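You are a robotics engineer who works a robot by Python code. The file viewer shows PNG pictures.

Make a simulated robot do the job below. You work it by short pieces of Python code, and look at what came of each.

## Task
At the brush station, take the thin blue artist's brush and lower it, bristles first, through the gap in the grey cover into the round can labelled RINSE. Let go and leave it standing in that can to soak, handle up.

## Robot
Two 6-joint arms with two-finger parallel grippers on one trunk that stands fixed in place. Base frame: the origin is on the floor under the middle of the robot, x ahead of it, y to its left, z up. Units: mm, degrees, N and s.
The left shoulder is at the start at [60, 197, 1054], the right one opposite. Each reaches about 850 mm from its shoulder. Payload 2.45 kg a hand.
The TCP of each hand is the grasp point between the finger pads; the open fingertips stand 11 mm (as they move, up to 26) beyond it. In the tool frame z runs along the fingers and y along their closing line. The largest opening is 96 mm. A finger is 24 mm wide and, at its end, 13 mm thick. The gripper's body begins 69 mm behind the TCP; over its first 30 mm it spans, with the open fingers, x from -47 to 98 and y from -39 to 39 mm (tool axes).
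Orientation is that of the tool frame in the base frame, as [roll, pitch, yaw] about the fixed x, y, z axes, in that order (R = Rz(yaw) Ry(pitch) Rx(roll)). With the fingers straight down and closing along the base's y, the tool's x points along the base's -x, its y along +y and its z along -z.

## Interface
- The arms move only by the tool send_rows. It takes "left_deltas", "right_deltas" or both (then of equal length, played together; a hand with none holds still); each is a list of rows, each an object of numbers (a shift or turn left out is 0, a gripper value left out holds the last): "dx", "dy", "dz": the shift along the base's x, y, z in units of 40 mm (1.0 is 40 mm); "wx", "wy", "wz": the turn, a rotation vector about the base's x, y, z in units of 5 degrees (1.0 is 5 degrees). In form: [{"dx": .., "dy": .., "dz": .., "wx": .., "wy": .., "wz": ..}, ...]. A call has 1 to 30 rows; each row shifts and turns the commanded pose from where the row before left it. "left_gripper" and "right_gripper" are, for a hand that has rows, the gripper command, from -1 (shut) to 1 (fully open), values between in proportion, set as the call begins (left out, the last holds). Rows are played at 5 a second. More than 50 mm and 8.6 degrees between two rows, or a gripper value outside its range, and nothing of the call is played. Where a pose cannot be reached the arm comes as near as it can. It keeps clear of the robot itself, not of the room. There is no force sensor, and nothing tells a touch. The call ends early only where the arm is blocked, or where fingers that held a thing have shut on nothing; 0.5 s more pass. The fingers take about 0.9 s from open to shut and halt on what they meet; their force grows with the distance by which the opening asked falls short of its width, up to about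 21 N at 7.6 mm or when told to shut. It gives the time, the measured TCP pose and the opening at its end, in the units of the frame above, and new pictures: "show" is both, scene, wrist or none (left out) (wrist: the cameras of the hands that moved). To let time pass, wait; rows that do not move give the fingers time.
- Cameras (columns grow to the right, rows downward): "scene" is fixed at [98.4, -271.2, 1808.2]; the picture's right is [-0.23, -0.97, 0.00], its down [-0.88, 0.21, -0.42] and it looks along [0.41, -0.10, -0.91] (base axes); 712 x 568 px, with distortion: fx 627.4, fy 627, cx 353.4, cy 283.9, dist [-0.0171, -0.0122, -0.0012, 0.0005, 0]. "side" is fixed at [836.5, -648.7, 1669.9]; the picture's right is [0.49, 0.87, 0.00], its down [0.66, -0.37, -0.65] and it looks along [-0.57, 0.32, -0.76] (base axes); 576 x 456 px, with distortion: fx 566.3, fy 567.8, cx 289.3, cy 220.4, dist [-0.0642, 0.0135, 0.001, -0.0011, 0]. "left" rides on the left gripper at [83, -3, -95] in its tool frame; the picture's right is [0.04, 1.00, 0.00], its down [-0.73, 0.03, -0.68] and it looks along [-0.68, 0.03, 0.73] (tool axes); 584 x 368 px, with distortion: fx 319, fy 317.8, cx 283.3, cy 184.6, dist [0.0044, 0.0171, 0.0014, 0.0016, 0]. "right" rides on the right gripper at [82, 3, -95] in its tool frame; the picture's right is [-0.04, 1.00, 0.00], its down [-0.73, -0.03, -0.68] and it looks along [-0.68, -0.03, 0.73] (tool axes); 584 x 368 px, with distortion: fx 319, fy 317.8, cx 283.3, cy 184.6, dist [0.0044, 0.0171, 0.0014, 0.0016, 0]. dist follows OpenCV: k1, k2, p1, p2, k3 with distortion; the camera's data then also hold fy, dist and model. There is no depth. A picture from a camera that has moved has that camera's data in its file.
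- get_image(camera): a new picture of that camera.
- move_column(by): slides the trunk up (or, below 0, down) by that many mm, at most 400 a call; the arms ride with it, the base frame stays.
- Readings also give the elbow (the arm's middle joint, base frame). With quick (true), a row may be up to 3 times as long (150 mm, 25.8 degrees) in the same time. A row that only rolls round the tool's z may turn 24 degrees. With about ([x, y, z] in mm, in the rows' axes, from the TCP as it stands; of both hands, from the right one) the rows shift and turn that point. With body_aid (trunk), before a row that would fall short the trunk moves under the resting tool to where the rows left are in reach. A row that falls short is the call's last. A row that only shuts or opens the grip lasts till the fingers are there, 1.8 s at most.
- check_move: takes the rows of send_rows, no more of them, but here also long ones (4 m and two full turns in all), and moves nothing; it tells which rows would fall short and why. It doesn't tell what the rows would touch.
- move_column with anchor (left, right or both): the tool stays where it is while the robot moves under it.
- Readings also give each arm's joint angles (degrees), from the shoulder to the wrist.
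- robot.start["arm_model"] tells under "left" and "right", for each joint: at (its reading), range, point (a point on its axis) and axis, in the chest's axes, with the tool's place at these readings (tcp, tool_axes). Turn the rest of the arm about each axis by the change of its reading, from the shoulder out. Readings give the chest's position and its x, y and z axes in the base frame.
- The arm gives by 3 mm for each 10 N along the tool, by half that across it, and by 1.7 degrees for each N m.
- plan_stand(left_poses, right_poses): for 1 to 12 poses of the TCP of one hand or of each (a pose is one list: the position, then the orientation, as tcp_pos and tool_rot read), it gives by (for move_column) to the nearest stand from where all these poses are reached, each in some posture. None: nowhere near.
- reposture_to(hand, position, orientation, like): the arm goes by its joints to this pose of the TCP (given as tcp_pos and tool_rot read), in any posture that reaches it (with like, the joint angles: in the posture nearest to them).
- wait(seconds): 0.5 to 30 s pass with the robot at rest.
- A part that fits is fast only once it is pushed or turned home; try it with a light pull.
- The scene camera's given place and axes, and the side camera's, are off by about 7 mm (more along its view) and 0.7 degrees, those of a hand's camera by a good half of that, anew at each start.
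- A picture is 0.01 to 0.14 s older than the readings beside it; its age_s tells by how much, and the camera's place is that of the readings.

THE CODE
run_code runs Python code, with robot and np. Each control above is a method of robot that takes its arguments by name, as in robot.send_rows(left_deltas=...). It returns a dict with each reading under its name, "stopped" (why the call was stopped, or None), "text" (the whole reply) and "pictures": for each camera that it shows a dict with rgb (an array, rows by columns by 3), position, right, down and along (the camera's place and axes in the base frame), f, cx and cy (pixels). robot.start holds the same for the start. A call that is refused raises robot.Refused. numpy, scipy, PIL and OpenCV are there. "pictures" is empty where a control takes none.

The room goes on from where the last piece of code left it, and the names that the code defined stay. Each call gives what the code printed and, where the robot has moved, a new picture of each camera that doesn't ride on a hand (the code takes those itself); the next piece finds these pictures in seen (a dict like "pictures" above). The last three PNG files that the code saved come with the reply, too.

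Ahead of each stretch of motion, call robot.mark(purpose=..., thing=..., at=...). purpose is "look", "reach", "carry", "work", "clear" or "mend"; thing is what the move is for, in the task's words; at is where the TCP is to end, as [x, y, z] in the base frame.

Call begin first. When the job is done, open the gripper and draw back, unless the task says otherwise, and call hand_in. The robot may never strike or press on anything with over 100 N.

Request:
begin()

```text
The code runs in /workdir/runs/start0.
t: 0.0
left_tcp_pos: [367.6, -53.5, 1227.4]
left_tool_rot: [-179.9, -0.1, -180.0]
left_grip_width: 95.9
left_joint angles: [-50.5, 29.2, 0.0, 65.7, -12.8, 100.5, 49.9]
left_elbow: [182.7, 153.1, 1362.9]
right_tcp_pos: [277.3, -337.7, 1183.0]
right_tool_rot: [180.0, 0.0, 179.9]
right_grip_width: 96.1
right_joint angles: [3.1, -17.1, 0.0, 104.3, -20.0, 91.6, -3.9]
right_elbow: [-3.2, -305.3, 1367.6]
trunk travel left (down, up): [-529.0, 61.0]
chest position: [0.5, -0.0, 1053.2]
chest axes: [[1.0, 0.0, -0.0003], [0.0, 1.0, 0.0], [0.0003, 0.0, 1.0]]
at 0 s; pictures: scene, side
```

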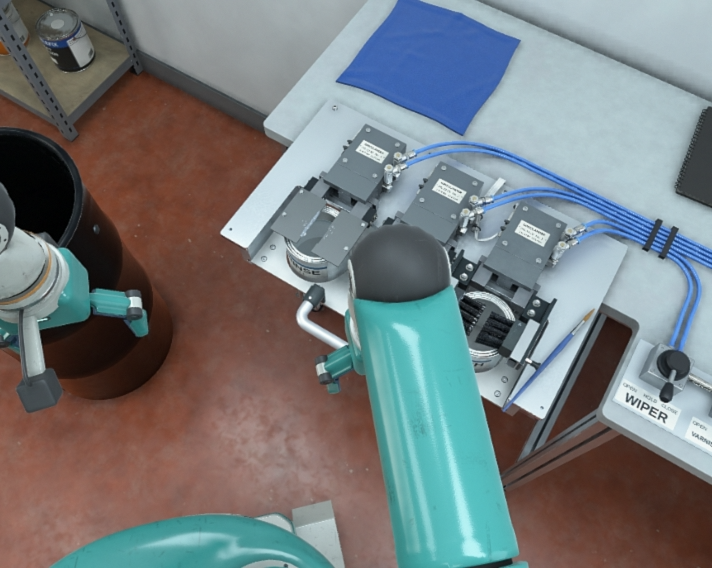

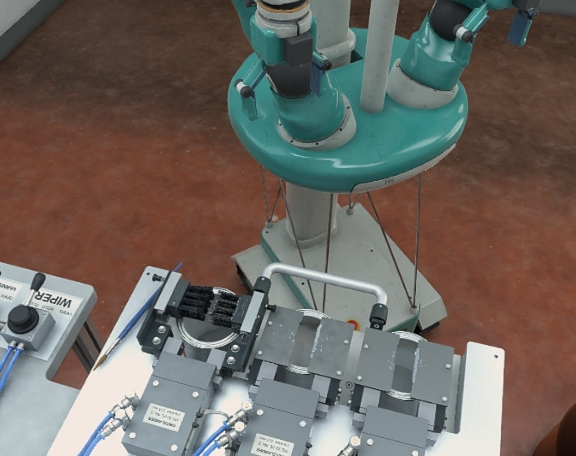

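```python
import numpy as np, cv2
from PIL import Image
print(robot.start.keys())
print(robot.start['text'])
print(robot.start['arm_model'])
P={}
for c in ['scene','side','left','right']:
    r=robot.get_image(camera=c)
    p=r['pictures'][c]; P[c]=p
    print(c,{k:v for k,v in p.items() if k!='rgb'})
    Image.fromarray(p['rgb']).save(f'{c}0.png')
def up(p,box,s,name):
    im=Image.fromarray(p['rgb']).crop(box); im=im.resize((im.width*s,im.height*s),Image.BICUBIC); im.save(name)
up(P['right'],(0,0,584,368),2,'r0.png')
up(P['left'],(0,0,584,368),2,'l0.png')
up(P['scene'],(200,100,660,440),3,'s0.png')
```

```text
dict_keys(['stopped', 'text', 't', 'left_tcp_pos', 'left_tool_rot', 'left_grip_width', 'left_joint angles', 'left_elbow', 'right_tcp_pos', 'right_tool_rot', 'right_grip_width', 'right_joint angles', 'right_elbow', 'trunk travel left (down, up)', 'chest position', 'chest axes', 'pictures', 'arm_model'])
t: 0.0
left_tcp_pos: [367.6, -53.5, 1227.4]
left_tool_rot: [-179.9, -0.1, -180.0]
left_grip_width: 95.9
left_joint angles: [-50.5, 29.2, 0.0, 65.7, -12.8, 100.5, 49.9]
left_elbow: [182.7, 153.1, 1362.9]
right_tcp_pos: [277.3, -337.7, 1183.0]
right_tool_rot: [180.0, 0.0, 179.9]
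right_grip_width: 96.1
right_joint angles: [3.1, -17.1, 0.0, 104.3, -20.0, 91.6, -3.9]
right_elbow: [-3.2, -305.3, 1367.6]
trunk travel left (down, up): [-529.0, 61.0]
chest position: [0.5, -0.0, 1053.2]
chest axes: [[1.0, 0.0, -0.0003], [0.0, 1.0, 0.0], [0.0003, 0.0, 1.0]]
{'left': {'at': [-50.48, 29.19, 0.0, 65.69, -12.85, 100.53, 49.9], 'range': [[-129.0, 129.0], [-84.0, 118.0], [0.0, 0.0], [2.0, 147.0], [-164.0, 164.0], [-115.0, 115.0], [-172.0, 172.0]], 'point': [[59.7, 143.0, -147.0], [59.7, 197.2, 1.5], [90.8, 191.8, 96.8], [183.2, 150.7, 311.2], [243.0, 92.1, 362.0], [365.9, -53.6, 397.7], [366.0, -53.6, 327.7]], 'axis': [[-0.0003, 0.3429, 0.9394], [0.7715, 0.5978, -0.218], [0.0, 0.0, 0.0], [0.7715, 0.5978, -0.218], [-0.634, 0.7512, -0.1839], [0.7641, 0.6451, 0.0006], [-0.0012, 0.0005, 1.0]], 'slides': [False, False, False, False, False, False, False], 'tcp': [366.2, -53.7, 176.1], 'tool_axes': [[-1.0, -0.0012, -0.0012], [-0.0012, 1.0, -0.0005], [0.0012, -0.0005, -1.0]]}, 'right': {'at': [3.09, -17.1, 0.0, 104.29, -20.02, 91.57, -3.87], 'range': [[-129.0, 129.0], [-84.0, 118.0], [0.0, 0.0], [2.0, 147.0], [-164.0, 164.0], [-115.0, 115.0], [-172.0, 172.0]], 'point': [[59.7, -142.9, -147.0], [59.7, -197.2, 1.5], [30.2, -228.6, 92.2], [-4.9, -307.2, 313.1], [84.4, -325.4, 349.0], [277.8, -338.5, 354.4], [277.9, -338.5, 284.4]], 'axis': [[0.0003, 0.3429, -0.9394], [0.0539, 0.938, 0.3424], [0.0, 0.0, 0.0], [0.0539, 0.938, 0.3424], [0.9973, -0.0674, 0.0279], [0.0675, 0.9977, 0.0002], [0.0004, 0.0001, -1.0]], 'slides': [False, False, False, False, False, False, False], 'tcp': [277.9, -338.5, 132.8], 'tool_axes': [[-1.0, 0.0, -0.0004], [0.0, 1.0, 0.0001], [0.0004, 0.0001, -1.0]]}}
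scene {'position': array([  98.4, -271.2, 1808.2]), 'right': array([-0.2292, -0.9734,  0.    ]), 'down': array([-0.883 ,  0.2079, -0.4208]), 'along': array([ 0.4096, -0.0964, -0.9072]), 'f': 627.4, 'cx': 353.4, 'cy': 283.9, 'fy': 627.0, 'dist': array([-0.0171, -0.0122, -0.0012,  0.0005,  0.    ]), 'model': 'radial', 'age_s': 0.137}
side {'position': array([ 836.5, -648.7, 1669.9]), 'right': array([0.49  , 0.8717, 0.    ]), 'down': array([ 0.6598, -0.3708, -0.6536]), 'along': array([-0.5698,  0.3202, -0.7568]), 'f': 566.3, 'cx': 289.3, 'cy': 220.4, 'fy': 567.8, 'dist': array([-0.0642,  0.0135,  0.001 , -0.0011,  0.    ]), 'model': 'radial', 'age_s': 0.107}
left {'position': array([ 284.2,  -55.7, 1323. ]), 'right': array([-4.29e-02,  9.99e-01,  3.00e-04]), 'down': array([0.7329, 0.0313, 0.6796]), 'along': array([ 0.679 ,  0.0294, -0.7336]), 'f': 319.0, 'cx': 283.3, 'cy': 184.6, 'fy': 317.8, 'dist': array([0.0044, 0.0171, 0.0014, 0.0016, 0.    ]), 'model': 'radial', 'age_s': 0.116}
right {'position': array([ 197.4, -335.6, 1278.6]), 'right': array([ 3.930e-02,  9.992e-01, -7.000e-04]), 'down': array([ 0.735 , -0.0284,  0.6774]), 'along': array([ 0.6769, -0.0271, -0.7356]), 'f': 319.0, 'cx': 283.3, 'cy': 184.6, 'fy': 317.8, 'dist': array([0.0044, 0.0171, 0.0014, 0.0016, 0.    ]), 'model': 'radial', 'age_s': 0.126}
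at 0 s; pictures: r0.png, l0.png, s0.png
```

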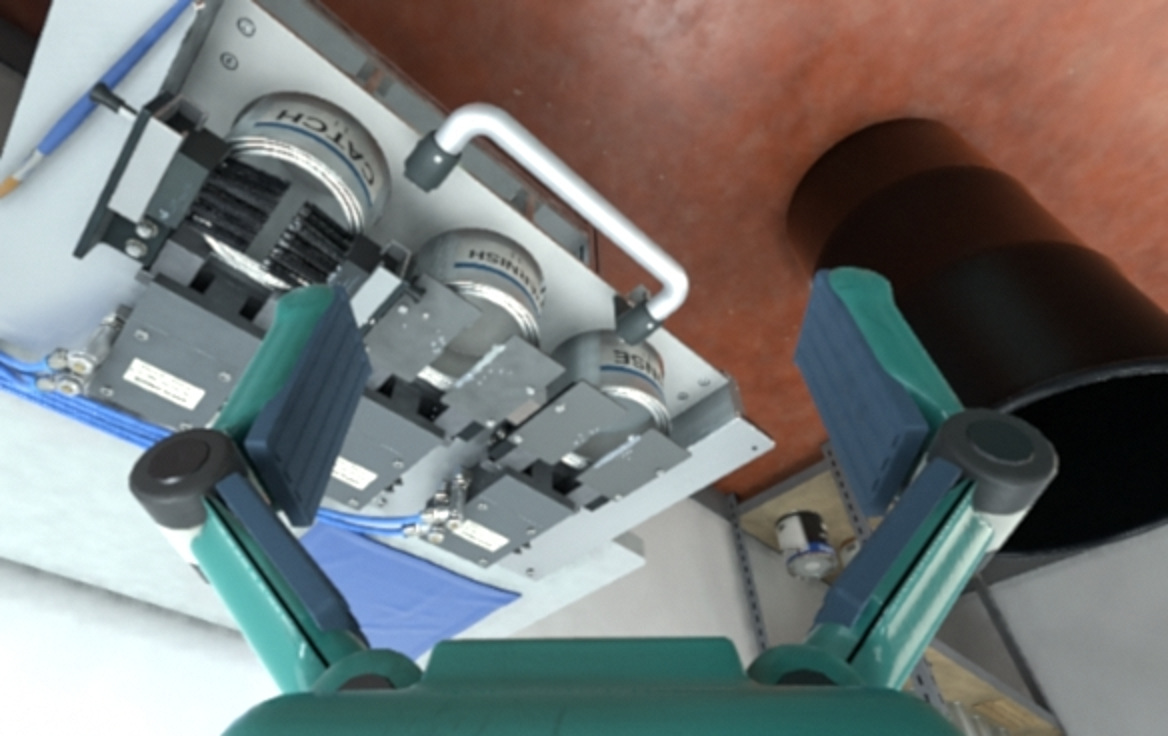

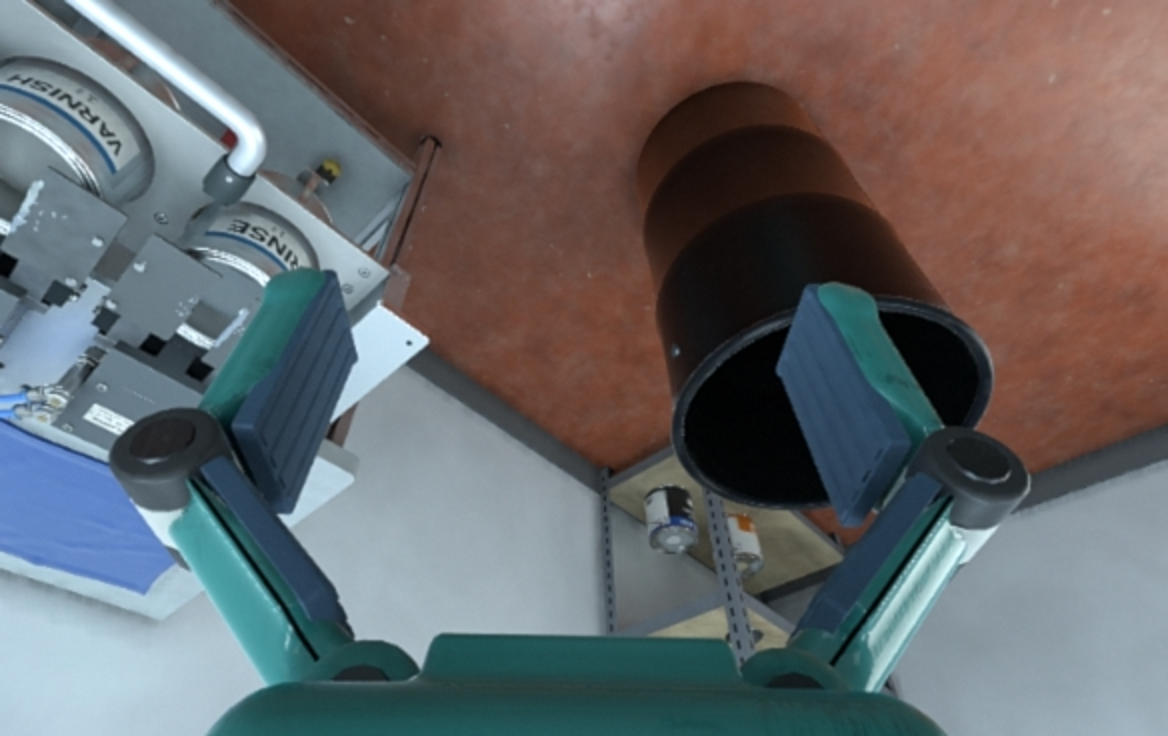

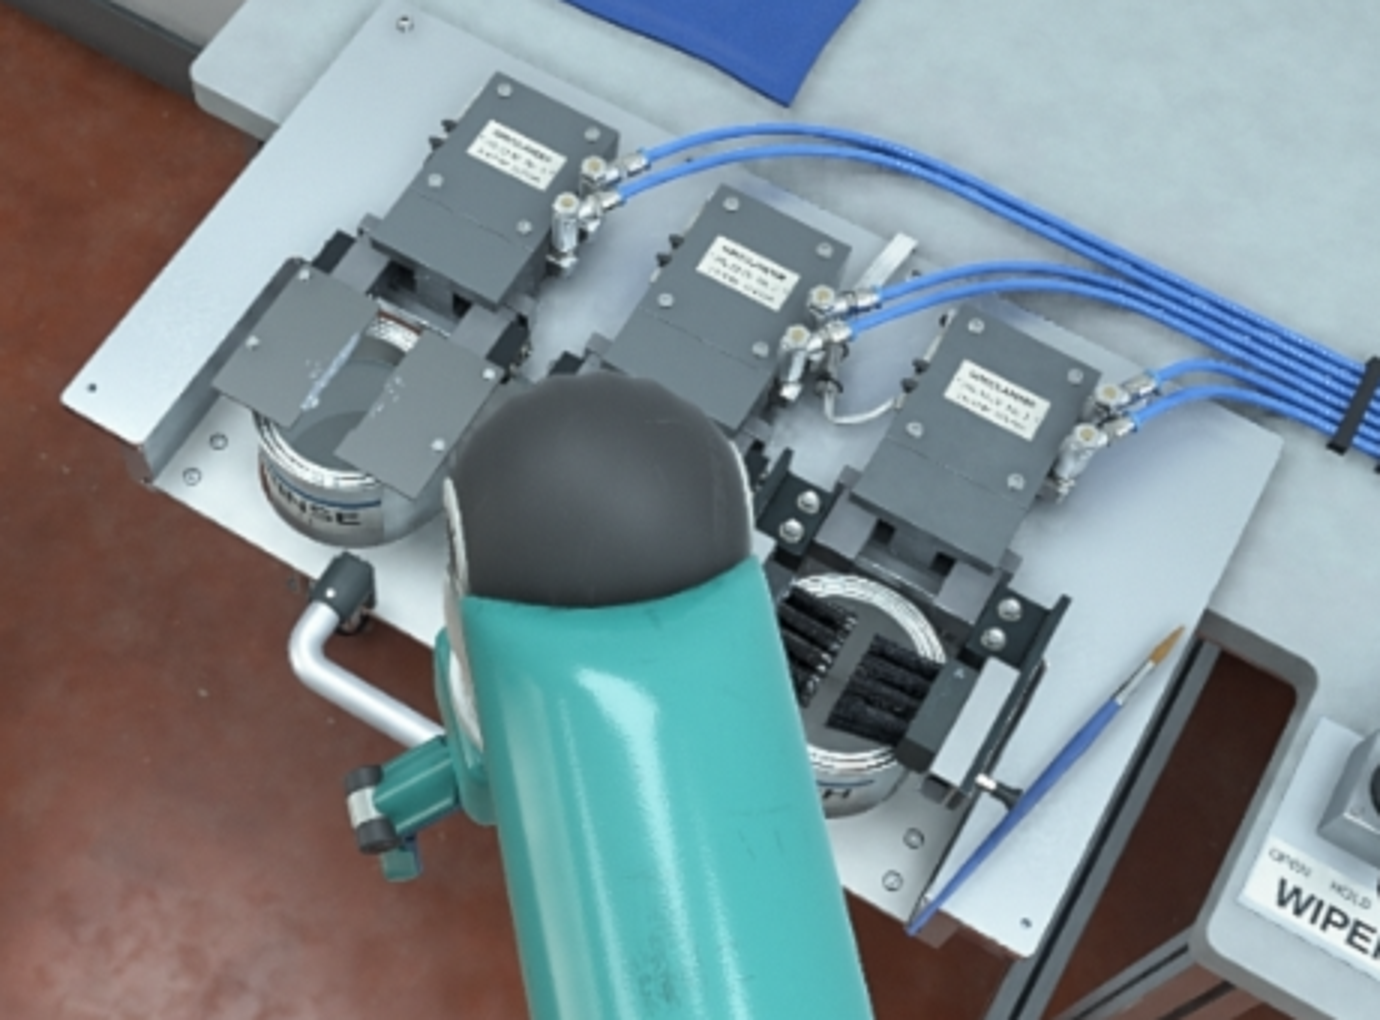

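```python
def upg(p,box,s,name,step=10):
    im=np.array(Image.fromarray(p['rgb']).crop(box).resize(((box[2]-box[0])*s,(box[3]-box[1])*s),Image.BICUBIC)).copy()
    for x in range((box[0]//step+1)*step,box[2],step):
        X=int((x-box[0]+0.5)*s); cv2.line(im,(X,0),(X,8),(255,255,0),1); 
        if x%(2*step)==0: cv2.putText(im,str(x),(X-12,22),cv2.FONT_HERSHEY_SIMPLEX,0.45,(255,255,0),1)
    for y in range((box[1]//step+1)*step,box[3],step):
        Y=int((y-box[1]+0.5)*s); cv2.line(im,(0,Y),(8,Y),(255,255,0),1)
        if y%(2*step)==0: cv2.putText(im,str(y),(10,Y+4),cv2.FONT_HERSHEY_SIMPLEX,0.45,(255,255,0),1)
    Image.fromarray(im).save(name)
upg(P['scene'],(470,280,630,440),8,'a.png')
upg(P['side'],(60,240,220,400),8,'b.png')
upg(P['right'],(0,0,160,140),8,'c.png')
```

```text
at 0 s; pictures: a.png, b.png, c.png
```

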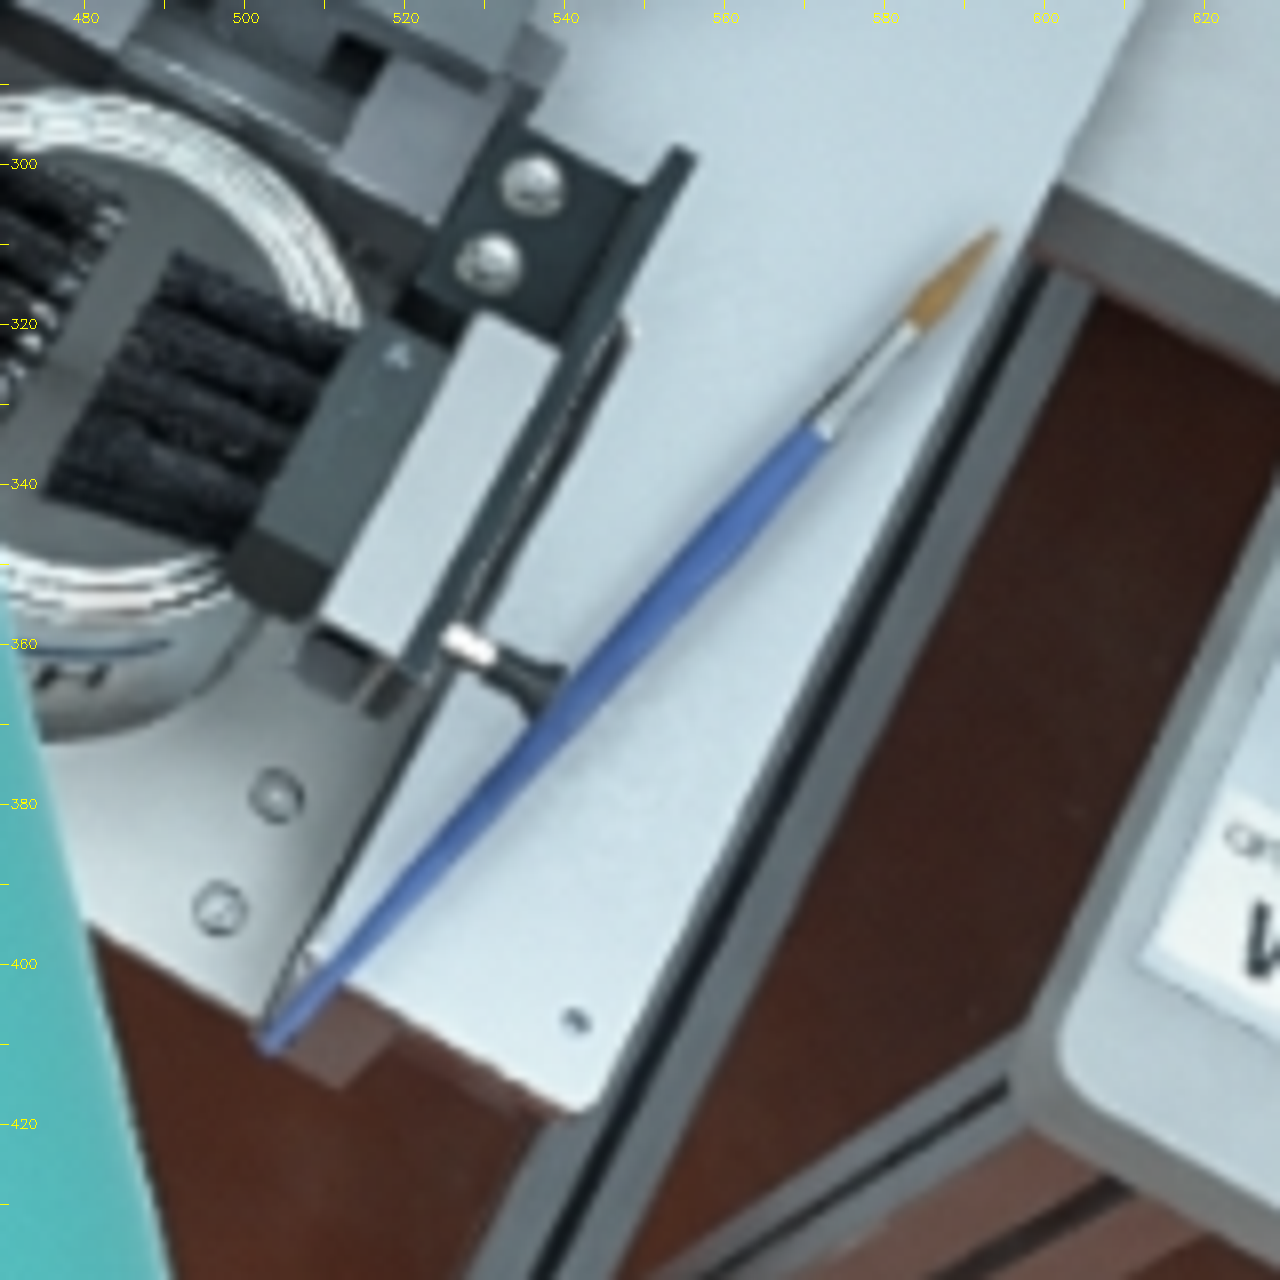

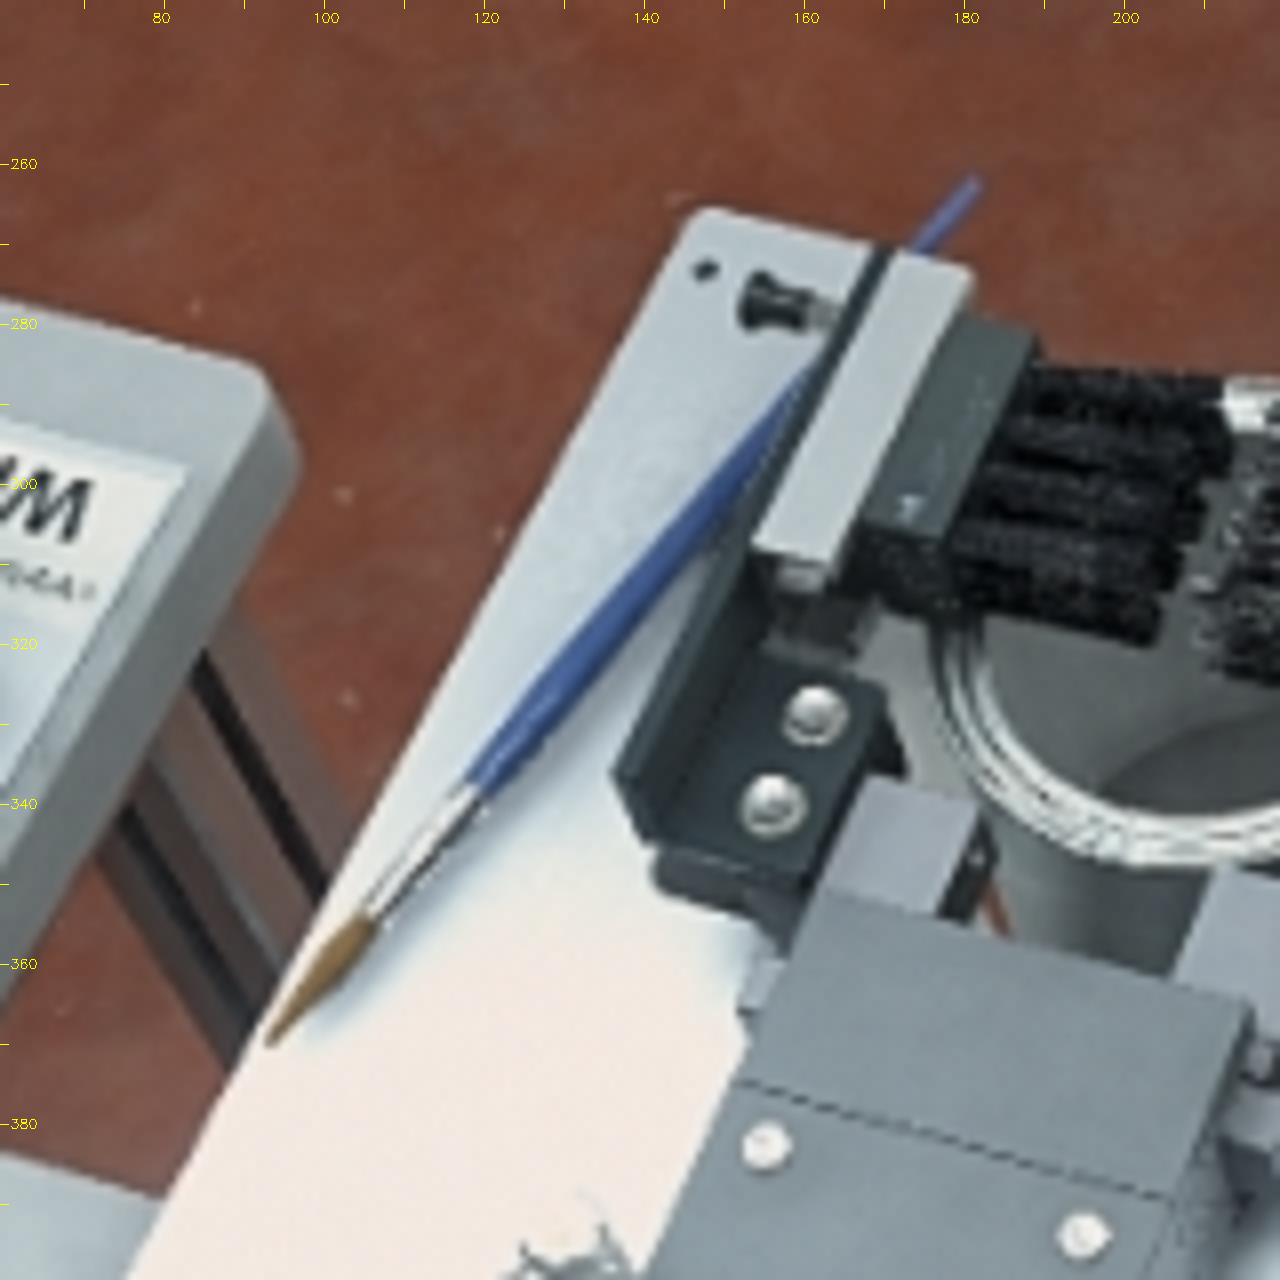

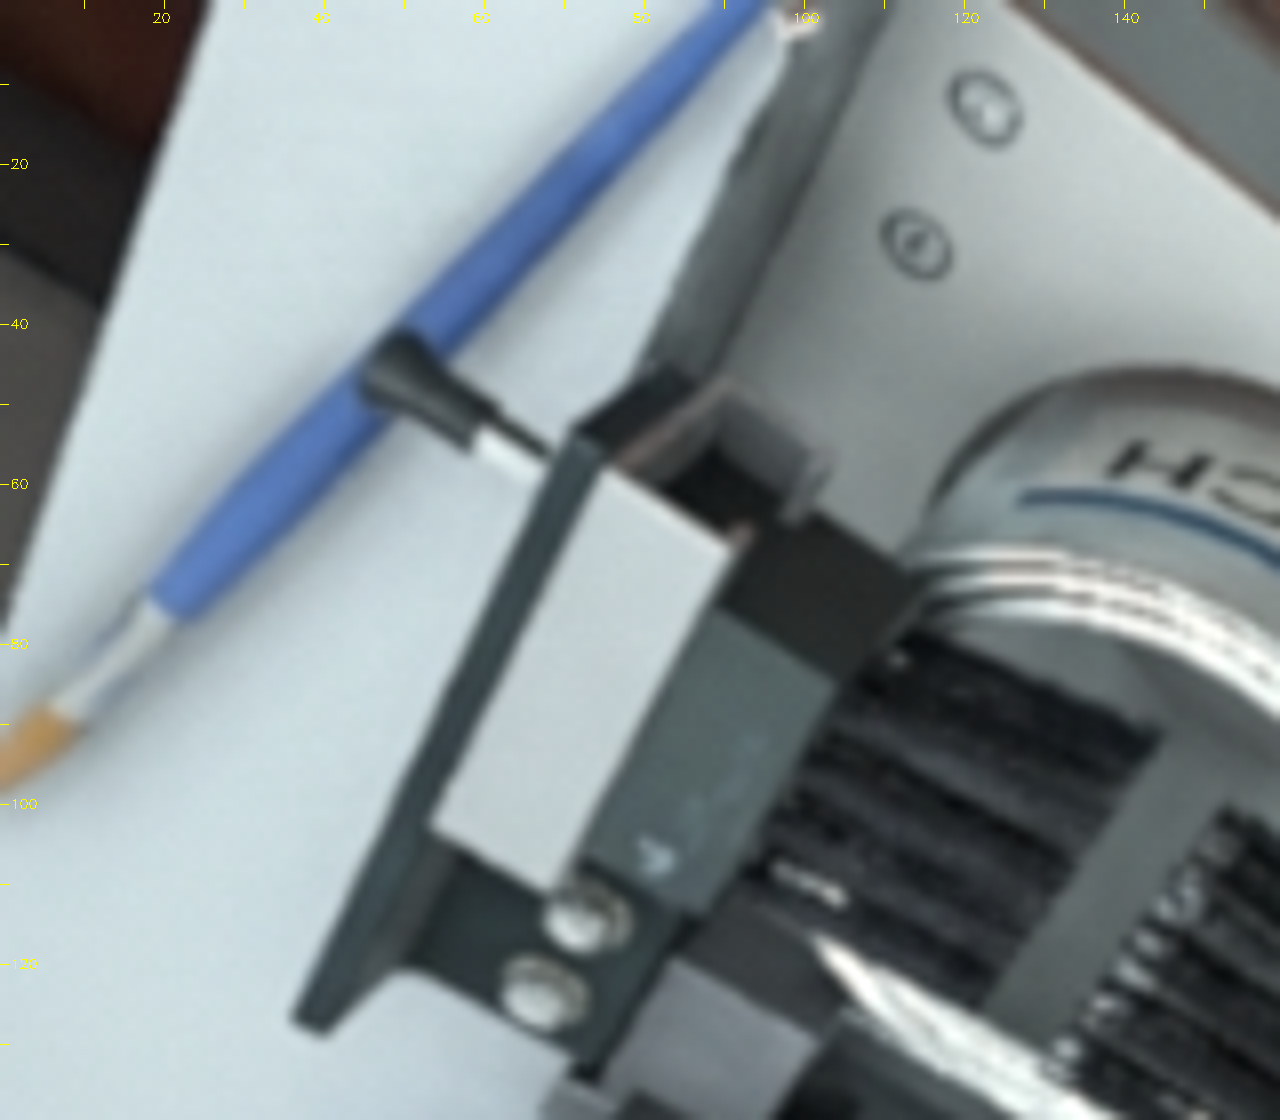

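```python
upg(P['scene'],(215,140,395,320),7,'a.png')
upg(P['side'],(330,290,510,456),7,'b.png')
upg(P['right'],(220,130,400,300),7,'c.png')
```

```text
at 0 s; pictures: a.png, b.png, c.png
```

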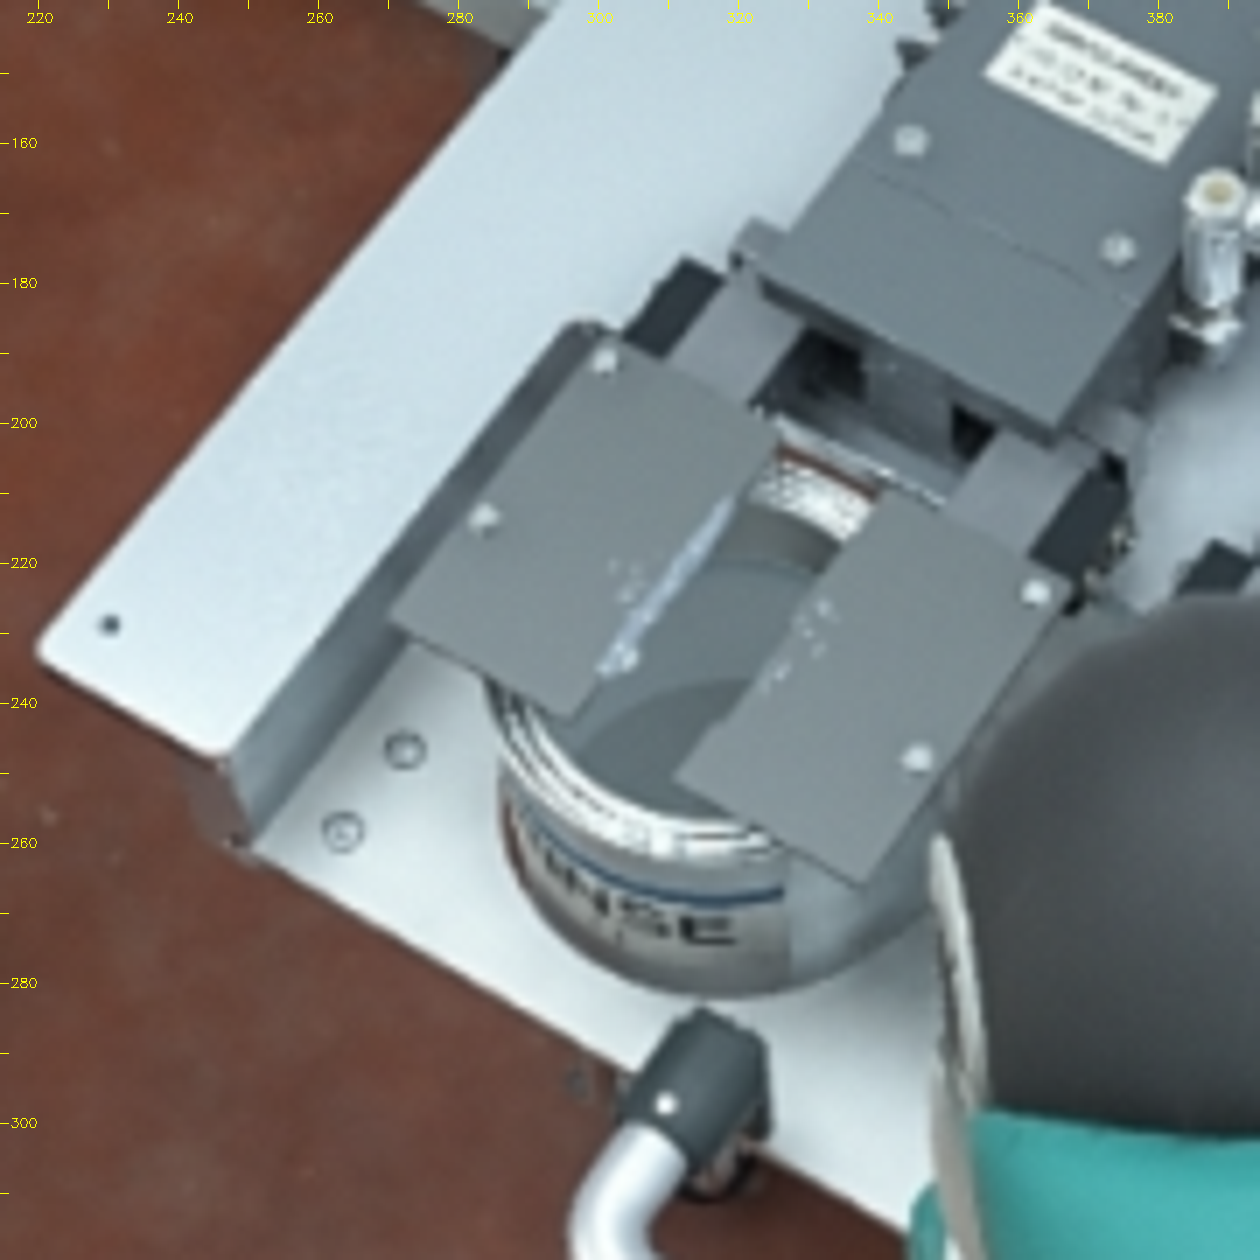

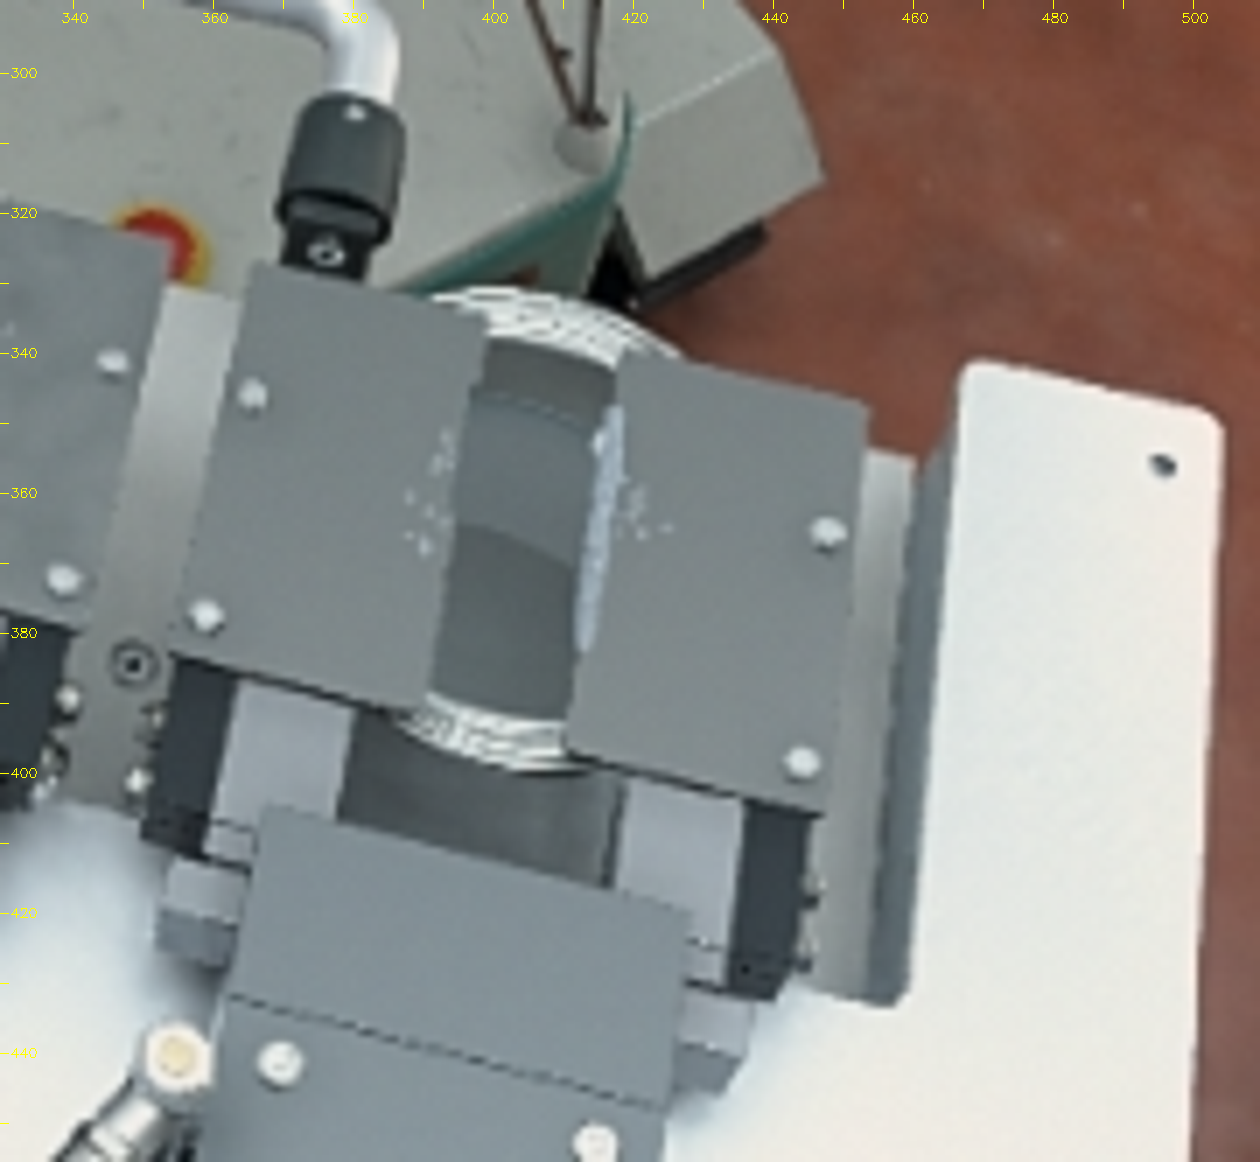

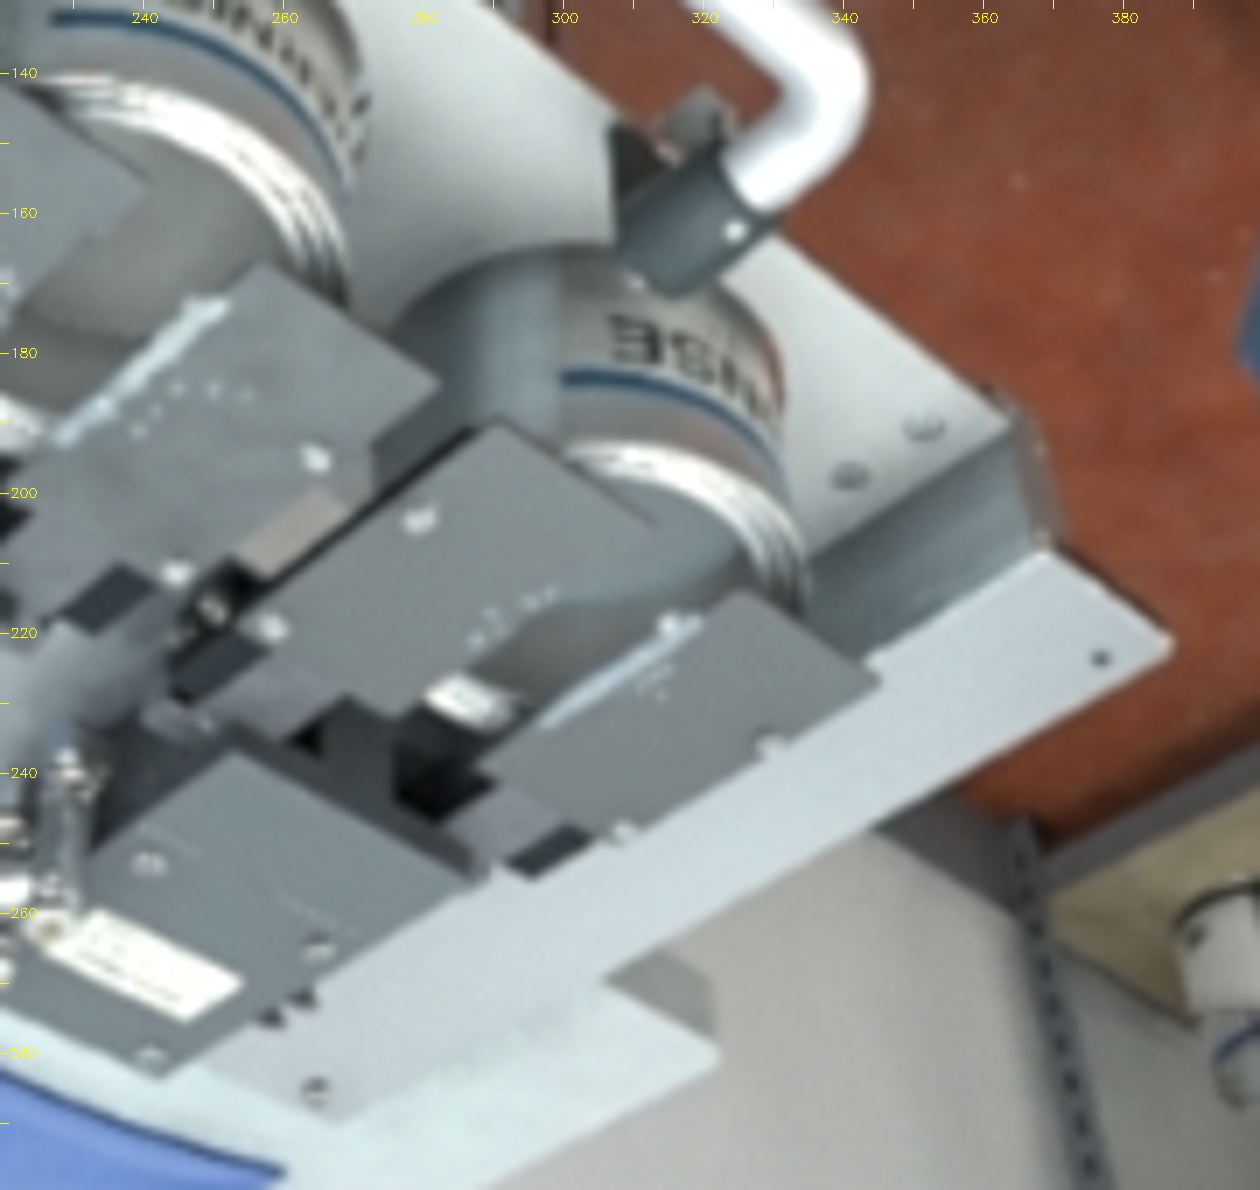

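```python
upg(P['left'],(20,70,230,230),6,'a.png')
upg(P['side'],(100,280,340,456),5,'b.png')
upg(P['right'],(20,110,240,270),6,'c.png')
```

```text
at 0 s; pictures: a.png, b.png, c.png
```

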